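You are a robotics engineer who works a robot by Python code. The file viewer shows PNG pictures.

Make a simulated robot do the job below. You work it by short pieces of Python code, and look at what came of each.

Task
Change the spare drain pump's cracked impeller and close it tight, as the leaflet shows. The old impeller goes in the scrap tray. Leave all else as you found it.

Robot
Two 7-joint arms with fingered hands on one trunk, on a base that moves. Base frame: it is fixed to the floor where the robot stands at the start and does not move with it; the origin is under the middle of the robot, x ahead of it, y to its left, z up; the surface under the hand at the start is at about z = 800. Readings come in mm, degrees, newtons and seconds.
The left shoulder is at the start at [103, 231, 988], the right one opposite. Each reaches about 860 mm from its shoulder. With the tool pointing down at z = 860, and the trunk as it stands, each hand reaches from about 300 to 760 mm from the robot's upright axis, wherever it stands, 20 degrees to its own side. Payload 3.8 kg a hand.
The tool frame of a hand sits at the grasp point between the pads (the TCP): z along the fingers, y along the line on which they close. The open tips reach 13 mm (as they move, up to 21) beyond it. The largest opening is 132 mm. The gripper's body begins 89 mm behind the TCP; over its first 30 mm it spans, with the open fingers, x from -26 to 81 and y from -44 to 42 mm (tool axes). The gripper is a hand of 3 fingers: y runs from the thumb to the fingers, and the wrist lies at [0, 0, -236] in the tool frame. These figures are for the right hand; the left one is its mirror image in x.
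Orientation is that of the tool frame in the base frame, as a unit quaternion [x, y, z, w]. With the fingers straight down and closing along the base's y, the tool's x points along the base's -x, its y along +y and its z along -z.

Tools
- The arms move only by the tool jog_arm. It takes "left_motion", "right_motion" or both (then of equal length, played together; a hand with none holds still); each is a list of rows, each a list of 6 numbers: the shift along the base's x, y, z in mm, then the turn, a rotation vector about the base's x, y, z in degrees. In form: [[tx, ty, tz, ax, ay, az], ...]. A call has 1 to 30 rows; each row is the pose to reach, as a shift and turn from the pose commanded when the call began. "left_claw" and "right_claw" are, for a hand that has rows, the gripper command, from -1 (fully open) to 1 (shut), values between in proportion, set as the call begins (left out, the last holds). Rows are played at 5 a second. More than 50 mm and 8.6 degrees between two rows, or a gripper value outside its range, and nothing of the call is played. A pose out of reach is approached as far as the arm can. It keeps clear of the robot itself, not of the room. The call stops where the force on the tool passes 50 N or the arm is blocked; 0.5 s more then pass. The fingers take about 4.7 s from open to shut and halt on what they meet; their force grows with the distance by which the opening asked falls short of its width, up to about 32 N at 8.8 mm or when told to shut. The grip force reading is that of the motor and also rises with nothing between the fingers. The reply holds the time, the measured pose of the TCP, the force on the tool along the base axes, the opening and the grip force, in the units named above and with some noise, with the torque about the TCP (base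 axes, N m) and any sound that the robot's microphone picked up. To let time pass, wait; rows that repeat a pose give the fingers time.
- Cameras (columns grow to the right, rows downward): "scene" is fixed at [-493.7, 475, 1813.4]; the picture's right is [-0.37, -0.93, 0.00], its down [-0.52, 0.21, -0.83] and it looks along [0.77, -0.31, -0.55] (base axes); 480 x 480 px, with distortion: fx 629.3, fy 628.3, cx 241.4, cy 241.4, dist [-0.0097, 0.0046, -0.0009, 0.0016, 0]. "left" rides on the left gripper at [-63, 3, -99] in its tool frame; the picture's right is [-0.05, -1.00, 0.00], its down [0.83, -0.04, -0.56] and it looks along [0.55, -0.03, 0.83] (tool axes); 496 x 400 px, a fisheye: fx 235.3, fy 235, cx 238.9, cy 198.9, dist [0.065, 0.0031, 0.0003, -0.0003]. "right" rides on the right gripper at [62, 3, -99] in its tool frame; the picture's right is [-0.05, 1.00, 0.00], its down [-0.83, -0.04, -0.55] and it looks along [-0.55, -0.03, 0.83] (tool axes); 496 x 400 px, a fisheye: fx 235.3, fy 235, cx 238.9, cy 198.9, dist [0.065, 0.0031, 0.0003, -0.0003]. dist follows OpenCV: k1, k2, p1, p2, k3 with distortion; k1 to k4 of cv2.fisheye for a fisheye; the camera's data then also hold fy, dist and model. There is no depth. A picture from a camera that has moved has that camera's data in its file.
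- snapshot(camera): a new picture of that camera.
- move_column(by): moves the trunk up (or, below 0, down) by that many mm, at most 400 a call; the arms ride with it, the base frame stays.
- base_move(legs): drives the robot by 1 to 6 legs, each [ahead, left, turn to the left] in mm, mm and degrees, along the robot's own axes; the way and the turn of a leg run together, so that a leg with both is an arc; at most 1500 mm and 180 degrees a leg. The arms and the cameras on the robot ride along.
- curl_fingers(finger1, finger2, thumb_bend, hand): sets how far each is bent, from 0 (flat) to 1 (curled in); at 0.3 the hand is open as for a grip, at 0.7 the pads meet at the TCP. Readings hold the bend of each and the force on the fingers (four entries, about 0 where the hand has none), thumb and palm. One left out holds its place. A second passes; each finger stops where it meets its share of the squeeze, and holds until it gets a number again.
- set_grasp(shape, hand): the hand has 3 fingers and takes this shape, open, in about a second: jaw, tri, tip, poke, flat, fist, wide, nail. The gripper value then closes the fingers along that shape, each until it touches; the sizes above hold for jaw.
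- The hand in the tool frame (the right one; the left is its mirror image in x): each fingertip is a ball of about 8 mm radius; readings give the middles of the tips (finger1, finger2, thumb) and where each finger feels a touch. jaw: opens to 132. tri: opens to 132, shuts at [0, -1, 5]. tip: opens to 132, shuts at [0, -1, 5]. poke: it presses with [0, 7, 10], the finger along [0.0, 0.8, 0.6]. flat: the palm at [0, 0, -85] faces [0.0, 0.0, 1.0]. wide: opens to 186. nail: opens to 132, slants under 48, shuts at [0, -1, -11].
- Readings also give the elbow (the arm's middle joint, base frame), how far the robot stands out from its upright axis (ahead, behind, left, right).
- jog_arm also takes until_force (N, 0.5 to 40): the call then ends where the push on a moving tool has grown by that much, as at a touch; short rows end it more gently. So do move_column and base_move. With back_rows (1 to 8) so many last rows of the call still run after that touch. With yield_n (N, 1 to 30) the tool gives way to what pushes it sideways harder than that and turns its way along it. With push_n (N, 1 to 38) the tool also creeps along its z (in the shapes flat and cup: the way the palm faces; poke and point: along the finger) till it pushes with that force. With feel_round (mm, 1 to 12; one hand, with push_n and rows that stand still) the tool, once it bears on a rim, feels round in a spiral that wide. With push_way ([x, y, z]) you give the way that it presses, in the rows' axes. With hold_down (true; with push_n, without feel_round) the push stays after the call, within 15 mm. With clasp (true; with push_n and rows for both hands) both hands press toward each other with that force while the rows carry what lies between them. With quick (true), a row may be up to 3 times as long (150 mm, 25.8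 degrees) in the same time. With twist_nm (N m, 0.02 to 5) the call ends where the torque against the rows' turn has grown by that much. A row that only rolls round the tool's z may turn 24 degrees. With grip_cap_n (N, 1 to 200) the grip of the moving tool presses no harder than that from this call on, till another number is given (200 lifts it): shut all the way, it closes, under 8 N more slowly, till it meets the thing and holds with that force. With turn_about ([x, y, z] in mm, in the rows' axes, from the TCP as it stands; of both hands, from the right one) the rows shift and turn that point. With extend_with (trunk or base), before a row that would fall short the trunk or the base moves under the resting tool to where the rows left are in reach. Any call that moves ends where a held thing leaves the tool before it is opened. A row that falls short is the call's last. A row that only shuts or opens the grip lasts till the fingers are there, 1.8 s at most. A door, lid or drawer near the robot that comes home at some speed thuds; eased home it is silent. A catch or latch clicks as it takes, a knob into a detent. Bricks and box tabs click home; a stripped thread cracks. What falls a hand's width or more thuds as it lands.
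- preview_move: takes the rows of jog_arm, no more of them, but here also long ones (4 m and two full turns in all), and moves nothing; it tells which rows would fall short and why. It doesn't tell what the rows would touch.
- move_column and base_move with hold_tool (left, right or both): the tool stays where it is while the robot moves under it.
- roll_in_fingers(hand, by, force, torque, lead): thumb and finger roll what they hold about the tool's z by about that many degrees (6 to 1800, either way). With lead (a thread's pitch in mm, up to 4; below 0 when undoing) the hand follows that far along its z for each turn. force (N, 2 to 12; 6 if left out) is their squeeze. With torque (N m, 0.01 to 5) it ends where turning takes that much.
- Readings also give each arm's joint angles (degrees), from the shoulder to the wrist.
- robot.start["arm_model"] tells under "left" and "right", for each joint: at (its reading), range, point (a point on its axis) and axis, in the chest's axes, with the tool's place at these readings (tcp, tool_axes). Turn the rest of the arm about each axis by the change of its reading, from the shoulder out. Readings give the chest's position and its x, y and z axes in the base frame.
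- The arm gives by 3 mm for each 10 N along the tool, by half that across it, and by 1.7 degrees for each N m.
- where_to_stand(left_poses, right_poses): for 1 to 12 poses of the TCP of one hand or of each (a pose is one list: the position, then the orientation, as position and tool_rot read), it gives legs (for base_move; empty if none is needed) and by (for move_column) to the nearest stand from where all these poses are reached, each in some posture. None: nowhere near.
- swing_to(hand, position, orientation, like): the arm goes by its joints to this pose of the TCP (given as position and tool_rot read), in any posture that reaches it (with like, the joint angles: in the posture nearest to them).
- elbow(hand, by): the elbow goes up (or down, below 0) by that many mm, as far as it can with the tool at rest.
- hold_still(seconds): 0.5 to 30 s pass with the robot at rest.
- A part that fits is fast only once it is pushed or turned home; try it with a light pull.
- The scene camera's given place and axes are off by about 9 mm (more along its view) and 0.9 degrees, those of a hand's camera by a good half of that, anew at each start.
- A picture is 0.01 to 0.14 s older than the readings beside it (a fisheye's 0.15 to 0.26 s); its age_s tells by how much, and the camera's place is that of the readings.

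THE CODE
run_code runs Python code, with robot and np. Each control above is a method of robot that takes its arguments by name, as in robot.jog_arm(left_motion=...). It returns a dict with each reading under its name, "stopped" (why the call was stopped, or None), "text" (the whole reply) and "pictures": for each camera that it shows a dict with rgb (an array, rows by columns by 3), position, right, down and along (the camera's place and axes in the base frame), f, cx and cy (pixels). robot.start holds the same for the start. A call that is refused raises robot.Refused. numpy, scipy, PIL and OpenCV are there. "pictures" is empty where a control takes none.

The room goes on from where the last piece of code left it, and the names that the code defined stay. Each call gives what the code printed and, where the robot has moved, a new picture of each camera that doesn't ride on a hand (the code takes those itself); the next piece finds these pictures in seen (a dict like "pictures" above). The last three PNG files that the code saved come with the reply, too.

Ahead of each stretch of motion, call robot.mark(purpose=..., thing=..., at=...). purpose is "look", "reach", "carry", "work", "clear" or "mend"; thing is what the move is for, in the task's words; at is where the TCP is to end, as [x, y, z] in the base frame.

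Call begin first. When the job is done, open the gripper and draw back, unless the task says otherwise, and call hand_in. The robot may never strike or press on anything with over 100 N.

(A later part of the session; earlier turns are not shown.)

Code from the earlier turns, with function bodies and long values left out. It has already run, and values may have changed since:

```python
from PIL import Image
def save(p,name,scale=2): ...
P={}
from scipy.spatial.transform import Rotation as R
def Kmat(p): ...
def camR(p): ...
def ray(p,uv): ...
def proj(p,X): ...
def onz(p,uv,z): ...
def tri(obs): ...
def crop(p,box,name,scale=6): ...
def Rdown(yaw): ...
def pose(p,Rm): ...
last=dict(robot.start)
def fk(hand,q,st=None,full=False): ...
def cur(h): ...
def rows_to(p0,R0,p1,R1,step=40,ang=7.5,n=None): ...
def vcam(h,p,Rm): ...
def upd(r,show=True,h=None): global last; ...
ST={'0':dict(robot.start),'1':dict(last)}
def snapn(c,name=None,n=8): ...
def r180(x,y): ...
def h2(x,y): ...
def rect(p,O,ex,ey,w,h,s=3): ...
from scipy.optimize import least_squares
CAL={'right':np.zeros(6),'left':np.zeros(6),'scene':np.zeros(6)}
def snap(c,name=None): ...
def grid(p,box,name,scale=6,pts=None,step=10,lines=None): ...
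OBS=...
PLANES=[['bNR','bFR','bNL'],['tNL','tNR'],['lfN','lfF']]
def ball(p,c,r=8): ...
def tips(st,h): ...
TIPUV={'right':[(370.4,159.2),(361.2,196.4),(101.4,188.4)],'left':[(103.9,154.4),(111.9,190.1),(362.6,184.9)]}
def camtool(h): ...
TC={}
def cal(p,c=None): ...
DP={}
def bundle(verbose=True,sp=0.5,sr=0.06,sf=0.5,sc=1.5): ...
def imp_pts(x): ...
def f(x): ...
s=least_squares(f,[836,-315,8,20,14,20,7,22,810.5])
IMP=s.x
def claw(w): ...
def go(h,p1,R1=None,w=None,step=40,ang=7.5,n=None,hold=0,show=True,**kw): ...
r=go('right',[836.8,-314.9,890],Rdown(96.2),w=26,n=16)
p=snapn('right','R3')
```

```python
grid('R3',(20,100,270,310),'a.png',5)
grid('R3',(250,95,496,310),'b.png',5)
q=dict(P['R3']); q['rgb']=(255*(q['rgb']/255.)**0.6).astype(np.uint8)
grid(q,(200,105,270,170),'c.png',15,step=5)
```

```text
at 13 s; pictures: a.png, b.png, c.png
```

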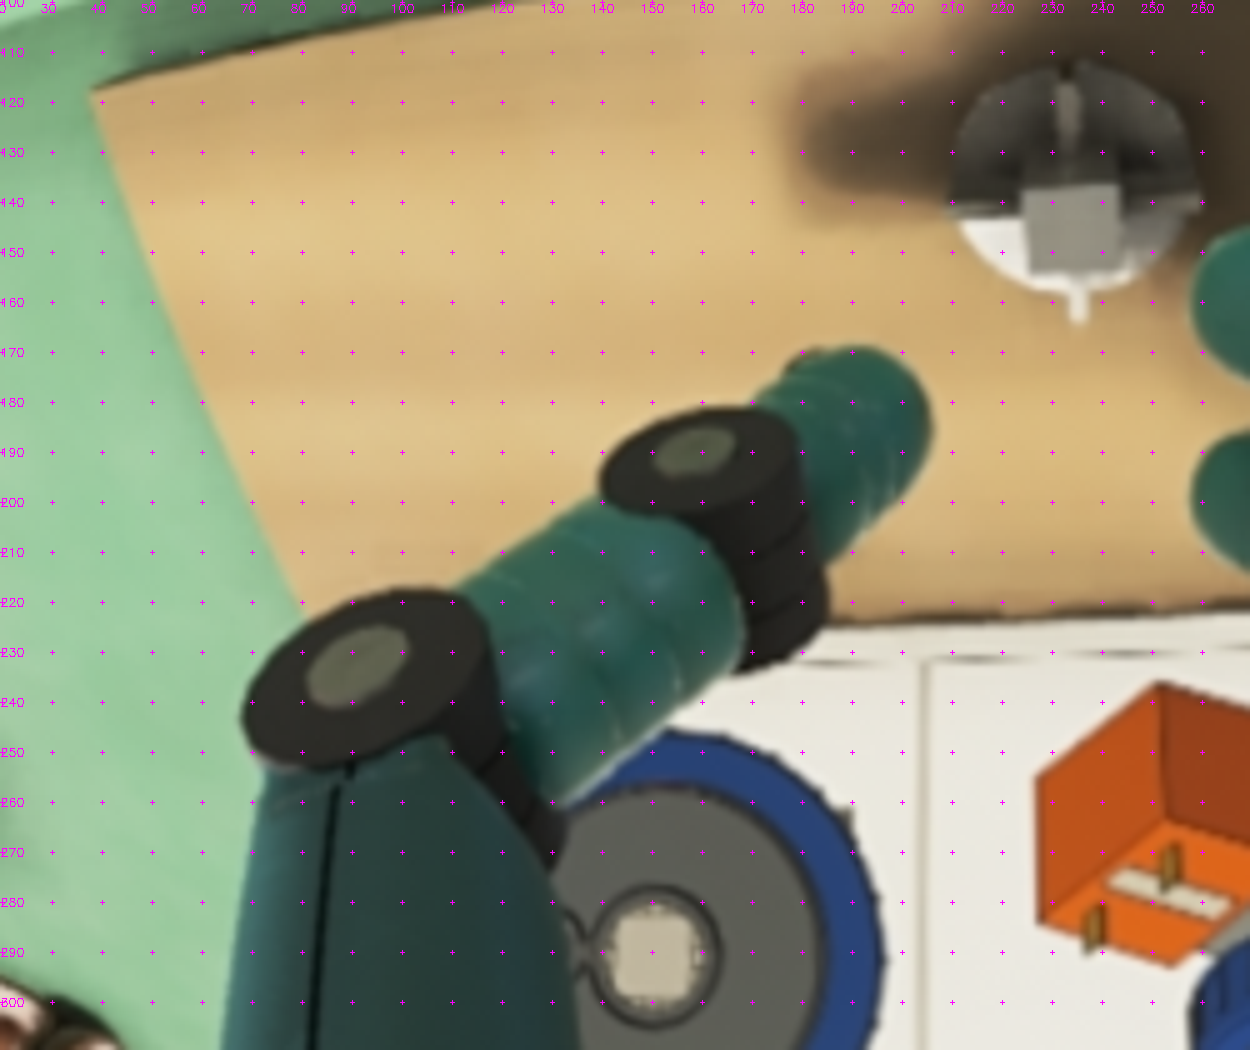

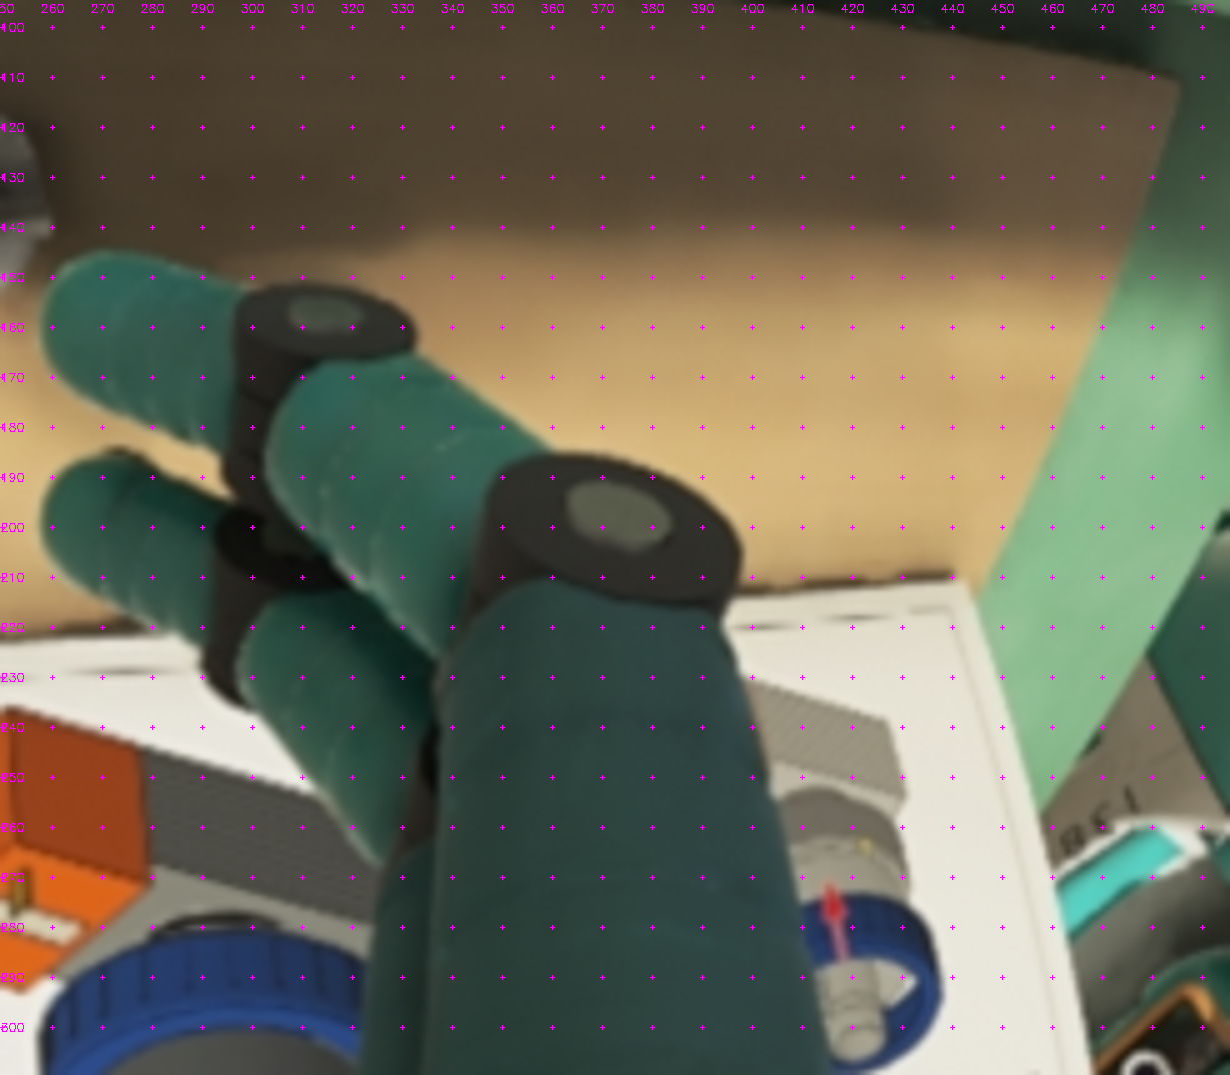

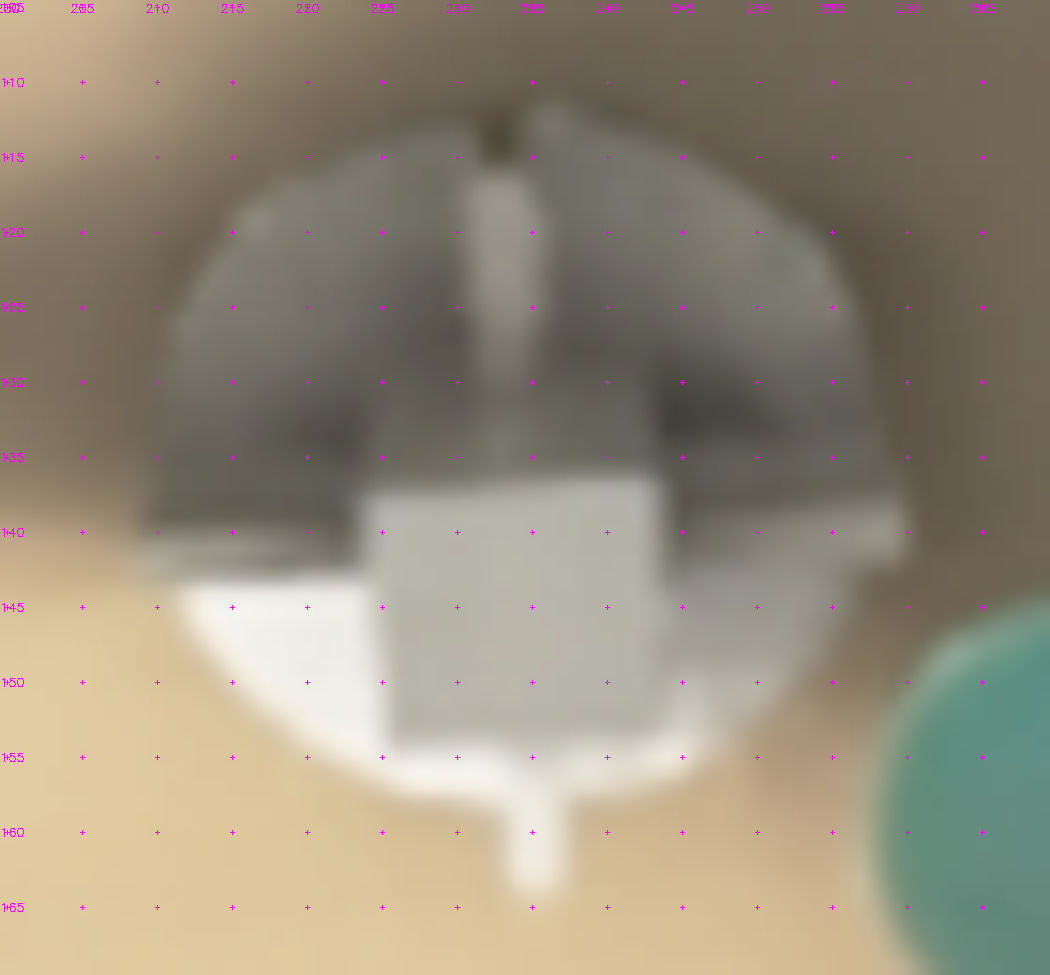

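```python
for n,uv in dict(bFR=(37.3,117.6),bNR=(485.7,110.6),lfN=(442.5,210.3),p6c=(150.7,290.8),p5a=(251.2,235.6),p4b=(427.2,238.5)).items(): OBS[n]['R3']=uv
OBS['hub']={'R0':(223.3,271),'R1':(234,213.3),'R2':(156.2,27.5),'R3':(234.1,145.5)}
OBS['vN']={'R2':(167,38.7),'R3':(235.2,164.3)}
PT=bundle()
def calD(k): return cal(k,CAL[P[k]['cam']]+DP.get(k,0))
def f2(x):
    T,rd,hv,rv,hw,hh,td=imp_pts(x); res=[]
    p=calD('R2')
    for X,uv in [((-hw,-hw,hh),(159.8,18.8)),((hw,hw,hh),(152.6,36)),((rv,0,hv),(140.6,29.6)),((0,rv,hv),(167,38.7)),((-rv,0,hv),(177,15.7)),((0,-rv,hv),(149.3,5.2)),((-hw,0,hv),(164.8,20)),((0,-hw,hv),(155,17)),((-hw,-hw,td),(163,9)),((hw,-hw,td),(151,13.7)),((-rv,0,td),(178.8,10.8)),((0,-rv,td),(151.3,0.6))]:
        res+=list(proj(p,T(X))[0]-uv)
    for uv in [(140.7,15),(142,22),(145,4.4),(180.3,17),(178.7,24.5),(175,29.7),(171,31.7),(172,3.5)]:
        res.append(np.linalg.norm(onz(p,uv,x[8]+td*.7)[0,:2]-x[:2])-rd)
    p=calD('R3')
    for X,uv in [((hw,-hw,hh),(223.6,137.4)),((-hw,-hw,hh),(243.6,136.2)),((hw,hw,hh),(225.3,154.6)),((-hw,hw,hh),(244,153.6)),((0,rv,hv),(235.2,164.3)),((0,-rv,hv),(232.8,116)),((rv,0,hv),(208.6,141.6)),((-rv,0,hv),(260,139.7))]:
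        res+=list(proj(p,T(X))[0]-uv)
    for uv in [(211.3,144.5),(215,150),(220,154.3),(227,157.5),(240,157.7),(246,155.8),(254,149),(245,114.8),(225,114),(212,125)]:
        res.append(np.linalg.norm(onz(p,uv,x[8]+td*.9)[0,:2]-x[:2])-rd)
    res.append((x[8]-PT['bFR'][2])*2)
    return res
s=least_squares(f2,IMP); print(s.x,s.cost); IMP=s.x
def toolpose(p):
    h=p['cam']; Rm=R.from_matrix(camR(p)@np.linalg.inv(camR(TC[h])))
    return p['position']-Rm.apply(TC[h]['position']),Rm
print(toolpose(P['R3'])[0],cur('right')[0],(toolpose(P['R3'])[1]*Rdown(0).inv()).as_euler('xyz',degrees=True),camtool('right')[0])
pc=cal(TC['right'])
for uv in [(273.5,160),(271.5,198.7),(191.5,183.7)]: print(onz(pc,uv,6.5))
```

```text
right [ 2.36  1.42  0.6  -0.14 -0.06 -0.13 -0.06 -3.61 -1.39] sd [0.59 0.88 1.36 0.22 0.22 0.12 0.32 1.1  1.03]
left [ 1.55  5.29 -4.69 -0.05  0.03 -0.01 -0.24 -0.38 -0.28] sd [0.72 1.11 1.41 0.26 0.24 0.13 0.4  1.14 1.05]
scene [ 2.47  0.65 15.64  0.04  0.75  0.11  0.59 -0.3  -0.11] sd [4.15 3.43 8.25 0.18 0.19 0.15 0.51 1.46 1.46]
tips [0.24 1.16 0.05 0.24] cost 42.20051892993169 99
L0 [ 0.1   0.29  0.11 -0.02 -0.03  0.03]
L1 [-0.14 -0.29 -0.2   0.02  0.03 -0.03]
R0 [ 0.1  -0.26  0.11  0.02  0.03 -0.02]
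R1 [-0.23  1.18 -0.23 -0.07  0.01 -0.02]
R2 [ 0.37 -0.22 -0.02  0.03 -0.02  0.11]
R3 [ 0.04  0.02  0.31  0.01 -0.02 -0.  ]
bNR [ 579.5 -378.7  811.3] {'R0': [0.4, 0.1], 'R1': [-0.7, 0.7], 'S0': [-0.0, -0.2], 'L0': [-0.1, 0.2], 'R3': [-0.3, 0.2]}
bFR [1016.5 -333.6  811.4] {'R0': [0.4, -0.5], 'R1': [0.4, 0.3], 'R2': [0.0, -1.0], 'S0': [-0.0, -0.0], 'R3': [0.1, 0.2]}
bNL [523.1 156.8 811.3] {'S0': [-0.4, 0.1], 'L0': [0.1, 0.3], 'L1': [0.2, -0.3]}
lfN [ 583.3 -255.2  816.5] {'R0': [0.0, -0.3], 'R1': [-0.5, 0.8], 'R2': [0.4, 0.6], 'R3': [-0.6, -0.1]}
lfF [ 999.8 -211.4  816.5] {'R0': [0.4, 0.4], 'R1': [-0.1, 1.4], 'R2': [0.7, -1.1]}
tNL [404.  155.  799.8] {'S0': [0.5, -0.2], 'L0': [-0.5, 0.3], 'L1': [0.0, -0.3]}
tNR [ 462.8 -410.1  799.8] {'R0': [0.2, -0.1], 'S0': [-0.1, 0.1], 'L0': [-0.9, 0.4], 'L1': [0.8, -0.2]}
bsIn [ 462.2 -410.2  868.2] {'R0': [0.4, -0.2], 'S0': [0.2, -0.1]}
bsOut [ 463.1 -421.6  867.7] {'R0': [0.2, -0.2], 'S0': [-0.1, 0.1]}
sNL [562.  -63.6 815.1] {'S0': [-0.8, 0.3], 'L0': [0.1, 0.5], 'L1': [0.4, -0.4]}
gus [646.  -66.3 816.6] {'S0': [0.0, 0.0], 'L0': [0.5, 0.4], 'L1': [-0.5, -0.5]}
gusT [ 653.  -125.7 1018.3] {'S0': [0.0, -0.0], 'L1': [0.1, -0.5]}
lfTN [ 566.  -107.1 1076.4] {'S0': [-0.0, 0.1], 'L1': [0.3, -0.4]}
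nestL [709.9  85.1 836.2] {'S0': [0.2, -0.0], 'L1': [-0.2, -0.4]}
nestR [718.3   8.  834. ] {'S0': [0.3, -0.1], 'L1': [-0.2, -0.4]}
p6c [ 906.1 -189.   871.8] {'R0': [0.2, -0.2], 'R1': [0.0, 1.1], 'R2': [0.2, -0.5], 'R3': [0.1, -0.1]}
p5a [ 814.7 -224.1  826.7] {'R0': [0.1, -0.2], 'R1': [0.1, 1.3], 'R2': [0.7, -0.3], 'R3': [-0.1, -0.2]}
p5b [ 743.7 -219.2  850. ] {'R0': [0.1, -0.5], 'R1': [-0.3, 1.2], 'R2': [0.4, 0.0]}
p4a [ 675.2 -239.9  825.9] {'R1': [0.1, 1.5], 'R2': [0.7, -0.1], 'R0': [0.0, -0.5]}
p4b [ 620.2 -236.   843.9] {'R1': [-0.1, 1.2], 'R2': [0.3, 0.2], 'R0': [0.1, -0.4], 'R3': [-0.2, -0.2]}
p1a [ 675.8 -173.6  940.9] {'R1': [0.0, 1.4], 'R2': [0.3, -0.3], 'R0': [0.3, -0.2]}
p1b [ 698.9 -147.3  983.3] {'R1': [0.0, 1.5], 'R2': [0.1, -0.0]}
p1c [ 674.3 -159.9  966.7] {'R1': [0.1, 1.6], 'R2': [0.3, -0.2]}
p6a [ 981.2 -166.6  895.8] {'R1': [-0.0, 1.0], 'R2': [0.3, -0.7], 'R0': [0.2, -0.1]}
hub [ 836.3 -315.9  834.7] {'R0': [0.2, -0.5], 'R1': [-0.0, 1.4], 'R2': [0.6, -0.5], 'R3': [0.0, 0.1]}
vN [ 834.3 -296.2  824.4] {'R2': [0.6, -0.6], 'R3': [-0.0, 0.2]}
[ 836.3 -315.7    6.    19.5   13.1   19.4    6.8   23.1  811.4] 2.7654780572705486
[ 838.  -315.1  891.5] [ 838.4 -315.9  891.9] [ 0.7 -0.1 96.5] [[ 62.5   1.3 -99.2]
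 [ 63.3   3.2 -98.5]
 [ 63.6   2.8 -98.4]
 [ 62.    3.3 -98.4]]
[[11.7 21.6  6.5]]
[[-11.5  21.2   6.5]]
[[  0.2 -21.    6.5]]
at 13 s; pictures: none, as the robot has not moved
```

```python
def cur(h): return toolpose(snap(h))
def ypr(Rm): return (Rm*Rdown(0).inv()).as_euler('xyz',degrees=True)
def imp_lines(p,c,Rm,rd=19.6,hv=13.1,hw=6.9,hh=23.1,td=2.5):
    T=lambda v:Rm.apply(np.array(v,float))+c
    t=np.linspace(0,2*np.pi,60); L=[np.c_[rd*np.cos(t),rd*np.sin(t),td+0*t]]
    L.append([(hw,hw,hh),(-hw,hw,hh),(-hw,-hw,hh),(hw,-hw,hh),(hw,hw,hh)])
    for a,b in ((1,0),(0,1),(-1,0),(0,-1)): L.append([(a*hw,b*hw,hv),(a*rd,b*rd,hv),(a*rd,b*rd,td)])
    return [proj(p,T(l)) for l in L]
def gam(p,g=0.6):
    q=dict(p); q['rgb']=(255*(q['rgb']/255.)**g).astype(np.uint8); return q
r=go('right',[836.5,-315.7,850],Rdown(96),w=20,n=6,hold=1)
p=snapn('right','R4'); print(toolpose(p)[0],ypr(toolpose(p)[1]))
grid(gam(p),(170,120,300,230),'a.png',8,step=10,lines=imp_lines(cal(p),[IMP[0],IMP[1],IMP[8]],R.from_euler('z',IMP[2],degrees=True)))
```

```text
stopped: None t 15.2
right {'position': [835.9, -315.9, 848.0], 'tool_rot': [0.742, -0.671, 0.003, 0.0], 'contact_force': [-0.3, 0.0, 0.1], 'wrist_torque': [0.01, -0.02, 0.0], 'opening': 19.7, 'finger_force': 0.1, 'joint angles': [128.6, 53.0, -78.0, 39.7, -85.1, 99.1, 9.8]}
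  > right joints allow a turn about the tool's z of: [160.0, -180.0]
  > robot x, y, heading: [139.3, -26.1, 0.1]
  > stops so far: 1
tips [[12.4, 17.7, 5.8], [-12.1, 17.6, 5.5], [0.7, -18.7, 3.9]] ff [0.1, 0.0, 0.0, 0.0, 0.0, 0.0] {}
[ 836.1 -316.   848.4] [-0.2  0.1 95.9]
at 15 s; pictures: scene, a.png
```

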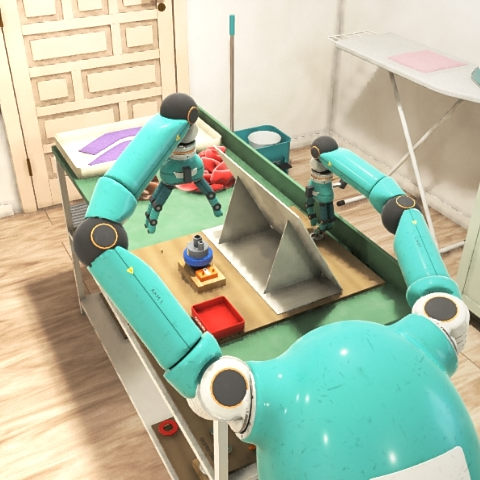

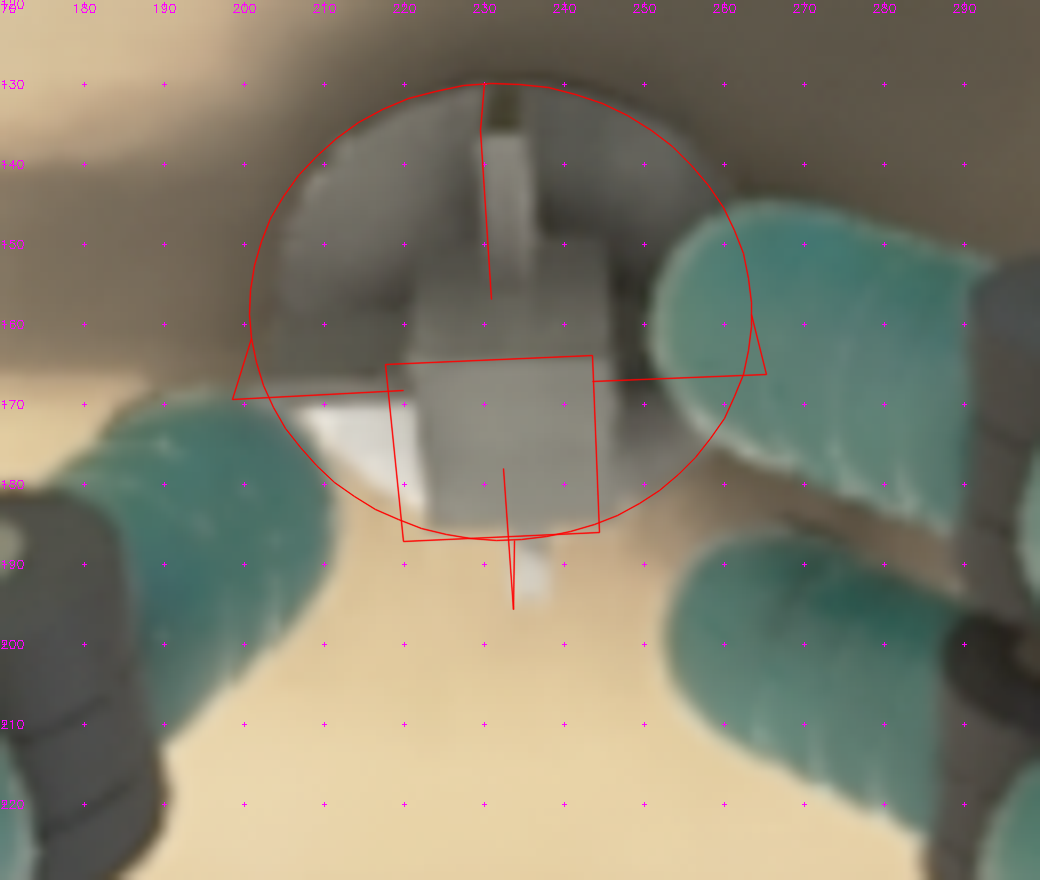

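```python
def jog(h,rows,w=None,show=True,**kw):
    a={h+'_motion':[list(map(float,list(x)+[0]*(6-len(x)))) for x in rows]}
    if w is not None: a[h+'_claw']=claw(w)
    r=upd(robot.jog_arm(**a,**kw),show,h)
    if show: print('tips',r[h+'_fingertips'],'ff',r[h+'_finger forces'],{k:v for k,v in r.items() if 'touch' in k or 'mean' in k})
    return r
rows=[[-0.5,-0.1,-3],[-0.8,-0.2,-6],[-0.8,-0.2,-8]]+[[-0.8,-0.2,-8-0.6*i] for i in range(1,11)]
r=jog('right',rows,until_force=1.5)
p=snapn('right','R5'); print(toolpose(p)[0],ypr(toolpose(p)[1]))
grid(gam(p),(170,120,300,230),'a.png',8,step=10,lines=imp_lines(cal(p),[IMP[0],IMP[1],IMP[8]],R.from_euler('z',IMP[2],degrees=True)))
```

```text
stopped: stopped in row 11 (right hand): the force on the tool changed by as much as was asked; the commanded pose now lies on the row's line, as far along as the tool got t 17.8
right {'position': [836.5, -316.7, 839.3], 'tool_rot': [0.742, -0.671, 0.003, -0.001], 'contact_force': [-0.7, 0.1, 0.7], 'wrist_torque': [0.01, 0.0, -0.02], 'opening': 19.8, 'finger_force': 0.0, 'joint angles': [127.4, 53.9, -77.9, 41.9, -85.0, 98.0, 10.9]}
  > right joints allow a turn about the tool's z of: [160.0, -180.0]
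  > robot x, y, heading: [139.3, -26.1, 0.1]
  > stops so far: 1
  > stopped in row 11 (right hand): the force on the tool changed by as much as was asked; the commanded pose now lies on the row's line, as far along as the tool got
tips [[12.4, 17.7, 5.8], [-12.1, 17.6, 5.5], [0.7, -18.7, 3.9]] ff [0.1, 0.0, 0.0, 0.1, 0.5, 0.0] {'right_touch': [None, None, [-0.4, -18.4, 12.7]]}
[ 834.2 -317.3  837.1] [-0.2  0.2 96. ]
at 18 s; pictures: scene, a.png
```

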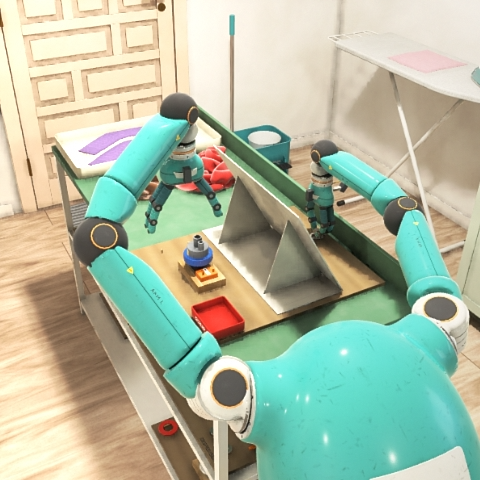

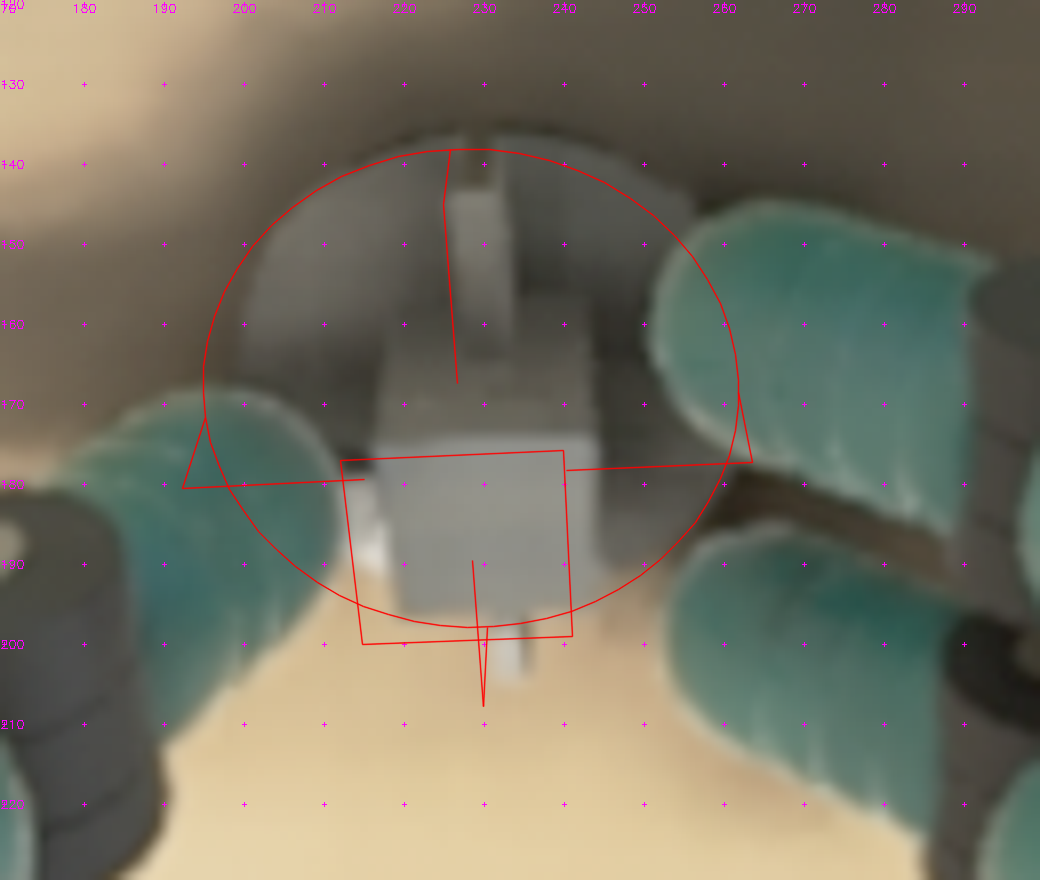

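```python
r=jog('right',[[0,0,0]]*3,w=0,grip_cap_n=15)
p=snapn('right','R6'); print(toolpose(p)[0],ypr(toolpose(p)[1]))
grid(gam(p),(170,120,300,230),'a.png',8,step=10)
```

```text
stopped: None t 19.2
right {'position': [836.7, -316.5, 839.6], 'tool_rot': [0.742, -0.671, 0.003, -0.001], 'contact_force': [0.9, 0.7, 0.3], 'wrist_torque': [0.05, -0.02, 0.01], 'opening': 9.4, 'finger_force': 14.5, 'joint angles': [127.4, 53.9, -77.9, 41.9, -85.0, 98.0, 10.9]}
  > right joints allow a turn about the tool's z of: [160.0, -180.0]
  > robot x, y, heading: [139.3, -26.1, 0.1]
  > stops so far: 1
tips [[12.0, 6.4, 3.0], [-11.8, 10.5, 4.0], [-0.3, -15.1, 3.7]] ff [6.3, 11.0, 0.0, 0.0, 13.7, 0.0] {'left_mean force': [-0.08, -0.15, -0.02], 'right_mean force': [0.57, 0.25, 1.31], 'right_touch': [[5.3, 5.8, 3.1], [-7.8, 6.3, 5.4], [-0.2, -17.5, 14.2]]}
[ 834.5 -317.   837.4] [-0.2  0.1 96. ]
at 19 s; pictures: scene, a.png
```

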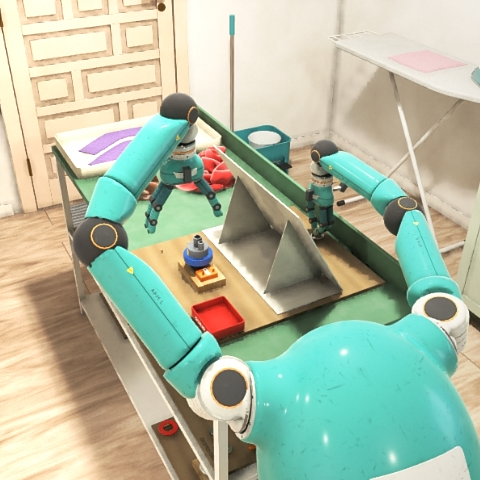

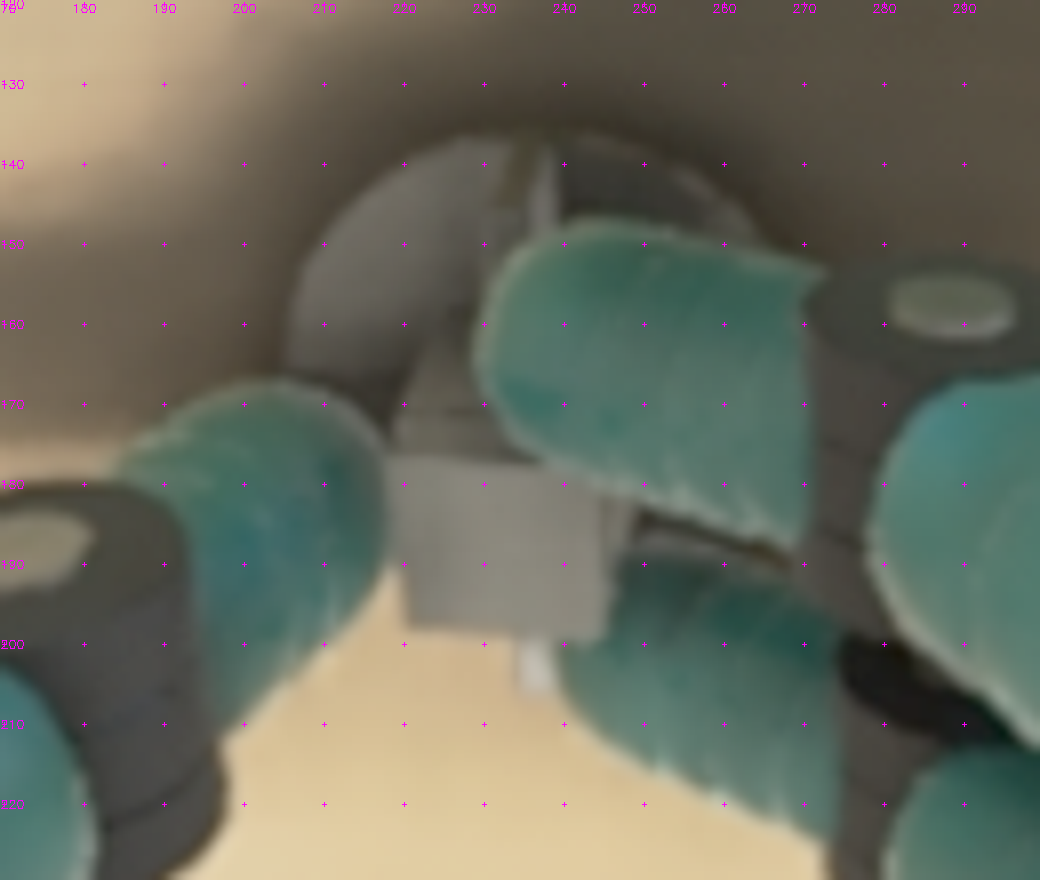

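```python
def stretch(p,box,g=0.8):
    a=p['rgb'].astype(float); c=a[box[1]:box[3],box[0]:box[2]]; lo,hi=np.percentile(c,0.5),np.percentile(c,99)
    q=dict(p); q['rgb']=(255*np.clip((a-lo)/(hi-lo),0,1)**g).astype(np.uint8); return q
p=snapn('right','R6',n=24)
def fit_inhand(h,pts,rim,x0=None,rd=19.6,td=2.5,hv=13.1,hw=6.9,hh=23.1,prior=None,pc=None):
    pc=pc or cal(TC[h])
    Rb=R.from_quat([0,1,0,0])
    def ps(x): return x[:3],R.from_rotvec(x[3:],degrees=True)*Rb
    t=np.linspace(0,2*np.pi,720); circ=np.c_[rd*np.cos(t),rd*np.sin(t),td+0*t]
    def f(x):
        c,Rm=ps(x); res=[]
        for X,uv in pts: res+=list(proj(pc,Rm.apply(X)+c)[0]-uv)
        cu=proj(pc,Rm.apply(circ)+c); cc=cu.mean(0)
        for uv in rim:
            i=np.argmin(np.linalg.norm(cu-uv,axis=1)); tt=cu[(i+1)%719]-cu[i-1 if i else 718]; tt/=np.linalg.norm(tt)
            res.append(tt[0]*(uv[1]-cu[i][1])-tt[1]*(uv[0]-cu[i][0]))
        if prior: res+=list(prior(x))
        return res
    s=least_squares(f,x0 if x0 is not None else [0,0,26,0,0,0],diff_step=None)
    print('fit',s.x,'cost',round(s.cost,2),'sd',0.5*np.sqrt(np.diag(np.linalg.inv(s.jac.T@s.jac))))
    return ps(s.x)
grid(stretch(p,(205,135,250,190)),(190,125,280,215),'a.png',12,step=5)
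grid(stretch(P['R5'],(205,135,250,175)),(190,125,280,215),'b.png',12,step=5)
```

```text
at 19 s; pictures: a.png, b.png
```

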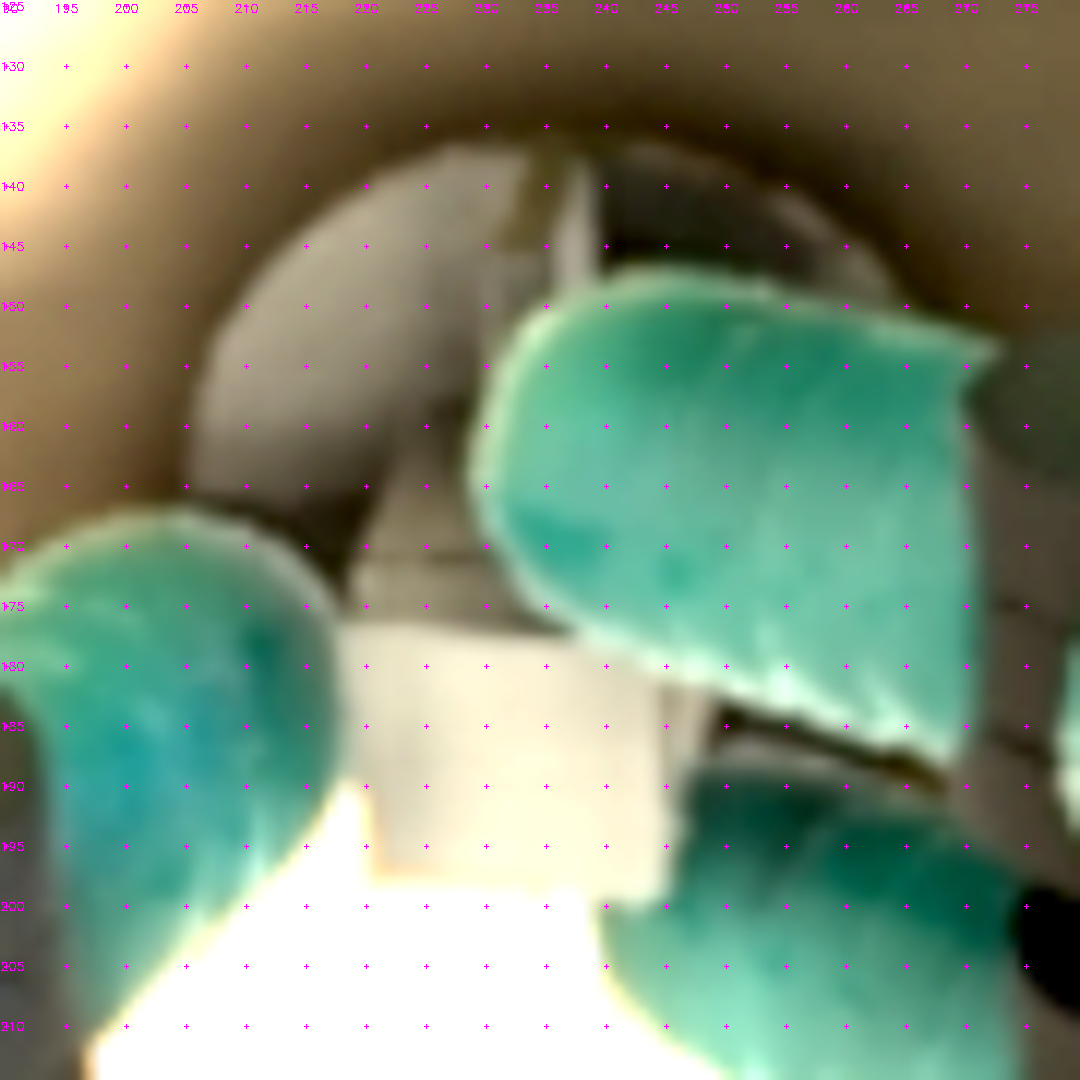

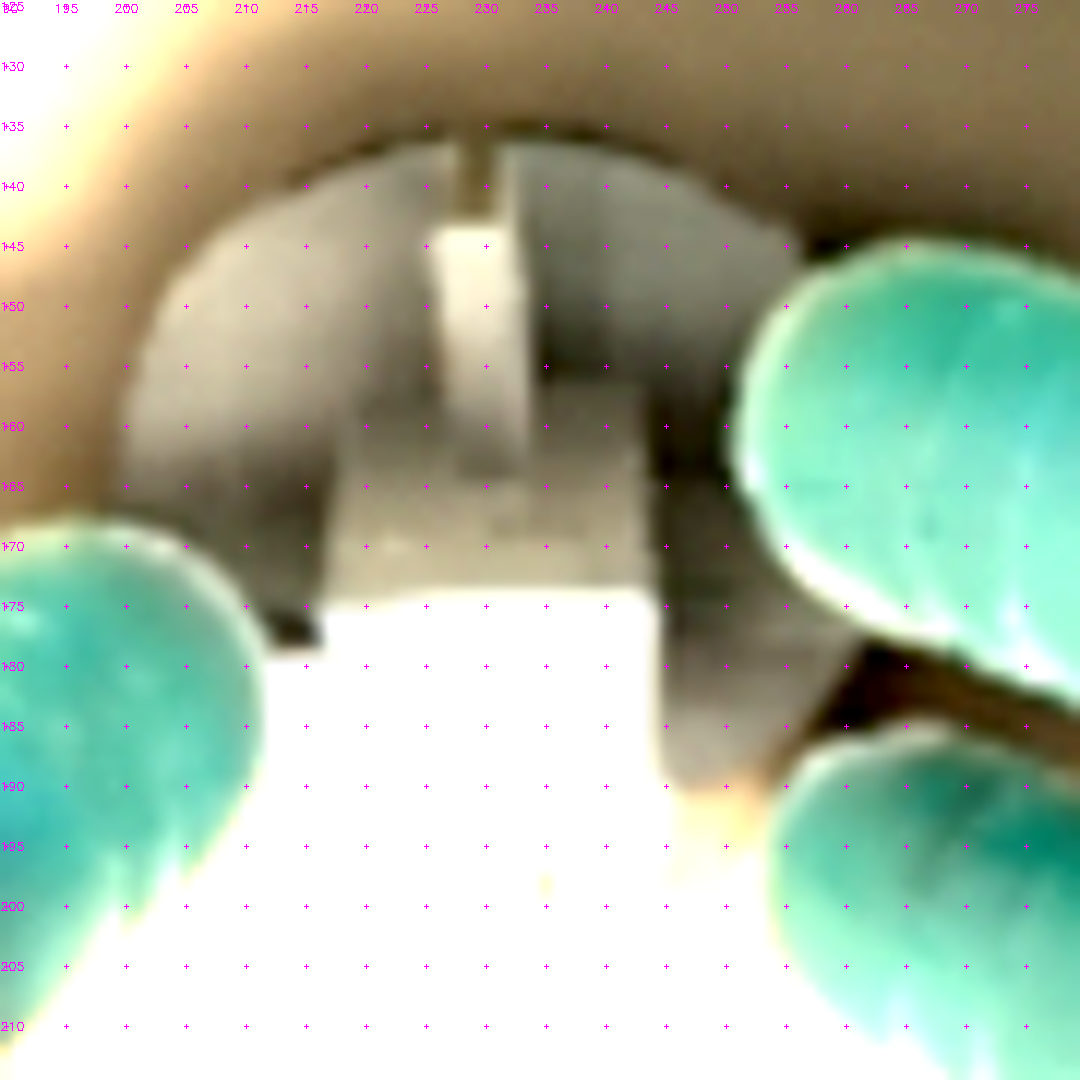

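```python
hw,hh,hv,rv,td=6.9,23.1,13.1,19.5,2.5
print('before');fit_inhand('right',[((-hw,-hw,hh),(216,174.7)),((-hw,hw,hh),(244.3,173.5)),((hw,-hw,hh),(219.3,196.3)),((-rv,0,hv),(228.8,143.2)),((-rv,0,td),(229.2,136.3)),((rv,0,hv),(233,205)),((-hw,-hw,td),(218,158)),((-hw,hw,td),(243,156.3))],[(199.6,160),(203,149),(208,143.5),(215,139.8),(222,137),(240,136.7),(248,139.7),(255,144)])
print('after');fit_inhand('right',[((-hw,-hw,hh),(217,176.2)),((hw,-hw,hh),(220.3,197.7)),((hw,hw,hh),(245,200)),((-rv,0,hv),(232.7,145.3)),((-rv,0,td),(235.5,137)),((rv,0,hv),(236.5,206.3))],[(205.3,162),(207,153),(212,146),(220,139.8),(227,136.6),(246,136.7),(255,140.3),(263,147)])
```

```text
before
fit [-0.6 -0.4 27.6  0.4  0.7 -0. ] cost 2.27 sd [0.3 0.2 0.6 0.6 0.6 0.4]
after
fit [ 0.6  4.  24.5 -9.8  3.6 -0. ] cost 2.48 sd [0.3 0.2 0.6 0.6 0.7 0.4]
at 19 s; pictures: none, as the robot has not moved
```

```python
robot.mark(purpose='carry',thing='the new impeller',at=[470,-420,1000])
r=jog('right',[[0,0,8],[0,0,22],[0,0,42],[-2,0,65],[-8,0,85]])
p=snapn('right','R7',n=16)
grid(stretch(p,(205,135,250,200)),(190,125,280,215),'a.png',10,step=5)
print(onz(cal('L0'),[(51,122),(45,90),(0,148),(150,285),(140,260),(37,285),(0,250)],0))
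print(onz(cal('L1'),[(53,140),(0,175),(150,295),(37,288)],0))
print('pump',[onz(cal('S0'),(197.7,254),z) for z in (860,870,880,890)])
print('tray',onz(cal('L1'),[(247,77),(305,77),(302,143),(249,146)],845),onz(cal('S0'),[(191,305),(223,295),(244.5,320),(210,333)],845))
save(p,'b.png')
```

```text
stopped: None t 20.7
right {'position': [828.2, -316.4, 923.6], 'tool_rot': [0.742, -0.671, 0.003, -0.001], 'contact_force': [-0.3, -1.4, 0.0], 'wrist_torque': [0.02, -0.01, 0.01], 'opening': 9.4, 'finger_force': 15.0, 'joint angles': [136.2, 51.0, -78.1, 32.4, -86.0, 106.5, 6.2]}
  > right joints allow a turn about the tool's z of: [160.0, -170.0]
  > robot x, y, heading: [139.3, -26.1, 0.1]
  > stops so far: 1
tips [[12.0, 6.4, 3.0], [-11.8, 10.5, 4.0], [-0.3, -15.1, 3.7]] ff [7.2, 10.6, 0.0, 0.0, 12.8, 0.1] {'right_touch': [[7.7, 6.3, 4.2], [-7.3, 7.1, 4.6], [0.3, -17.3, 13.6]]}
[[  228.8  1302.6     0. ]
 [  427.8  1294.9     0. ]
 [   78.8  1895.2     0. ]
 [-1266.5   884.3    -0. ]
 [ -919.9   899.2     0. ]
 [-1655.6  2484.3     0. ]
 [-1105.2  2745.8     0. ]]
[[  250.6  1296.1     0. ]
 [   -6.   2002.9     0. ]
 [-1301.3   899.8     0. ]
 [-1583.2  2509.8     0. ]]
pump [array([[812.4,  49.2, 860. ]]), array([[798.6,  53.6, 870. ]]), array([[784.9,  58.1, 880. ]]), array([[771.2,  62.5, 890. ]])]
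tray [[643.4 129.1 845. ]
 [651.5  42.3 845. ]
 [544.4  30.5 845. ]
 [532.8 118.7 845. ]] [[638.1 127.3 845. ]
 [645.1  43.1 845. ]
 [540.4  30.5 845. ]
 [528.5 119.5 845. ]]
at 21 s; pictures: scene, a.png, b.png
```

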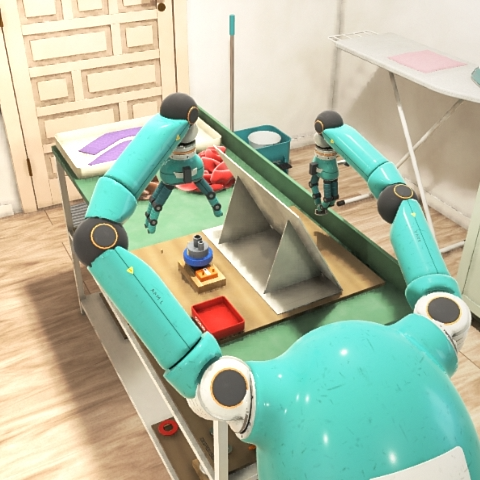

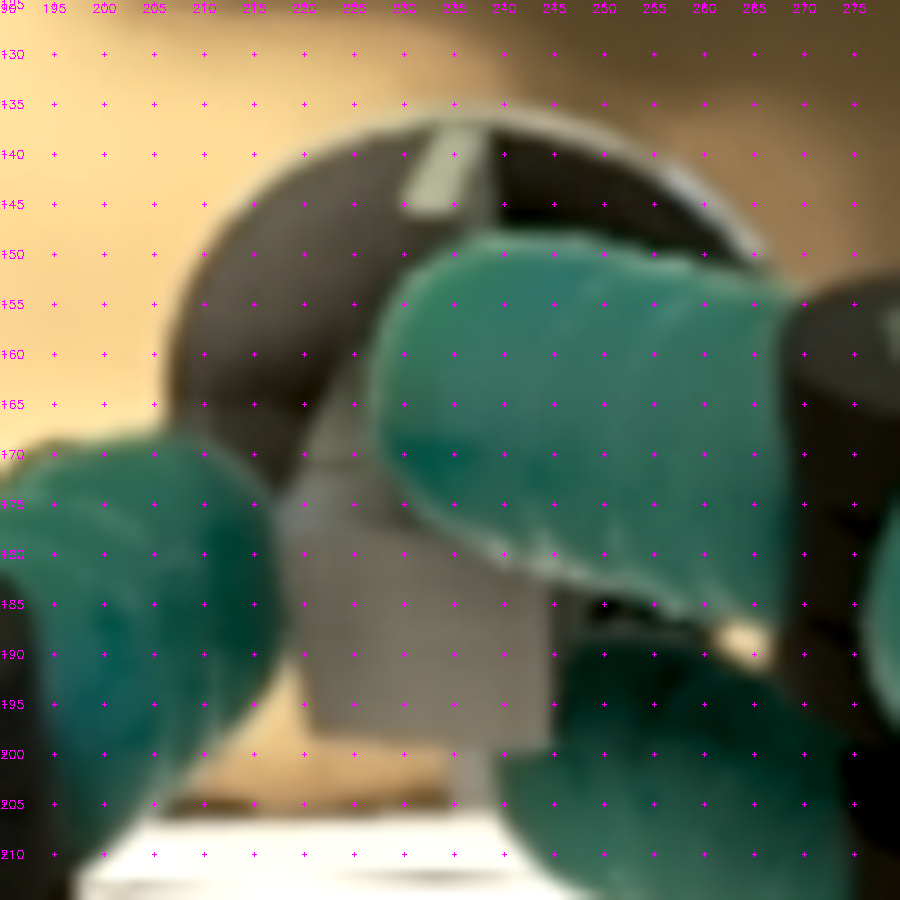

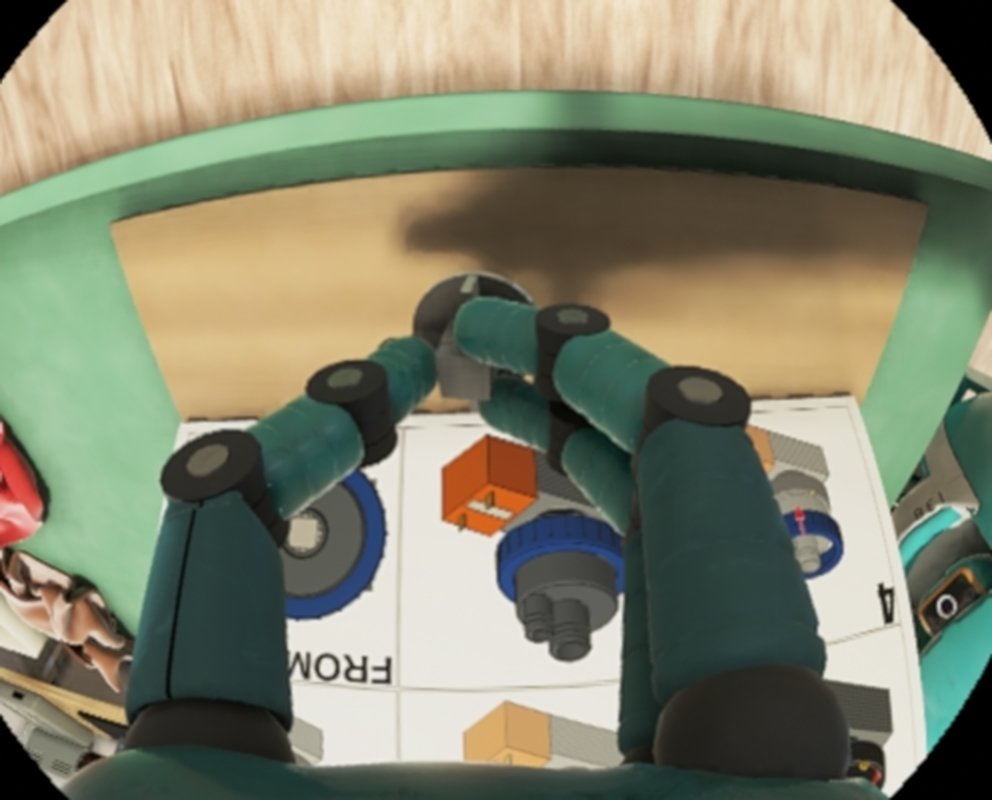

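```python
r=upd(robot.hold_still(seconds=2.0),h='right'); print(r['right_fingertips'],r['right_finger forces'],r.get('right_touch'),r['right_bend'])
p=snapn('right','R8',n=16)
Image.fromarray(np.hstack([grid(stretch(P[k],(205,135,250,200)),(195,125,275,215),None,6,step=5) for k in ('R6','R7','R8')])).save('a.png')
```

```text
stopped: None t 22.7
right {'position': [828.4, -316.2, 923.6], 'tool_rot': [0.742, -0.671, 0.003, 0.0], 'contact_force': [-0.7, 0.5, 0.3], 'wrist_torque': [0.01, 0.0, 0.02], 'opening': 9.0, 'finger_force': 14.6, 'joint angles': [136.2, 50.9, -78.2, 32.2, -86.0, 106.5, 6.1]}
  > robot x, y, heading: [139.3, -26.1, 0.1]
  > stops so far: 1
[[12.0, 6.4, 3.0], [-11.8, 10.5, 4.0], [-0.3, -15.1, 3.7]] [7.8, 10.5, 0.0, 0.1, 13.0, 0.0] [[6.4, 5.6, 5.1], [-7.6, 7.3, 5.7], [-0.6, -17.1, 14.4]] [0.71, 0.69, 0.67]
at 23 s; pictures: scene, a.png
```

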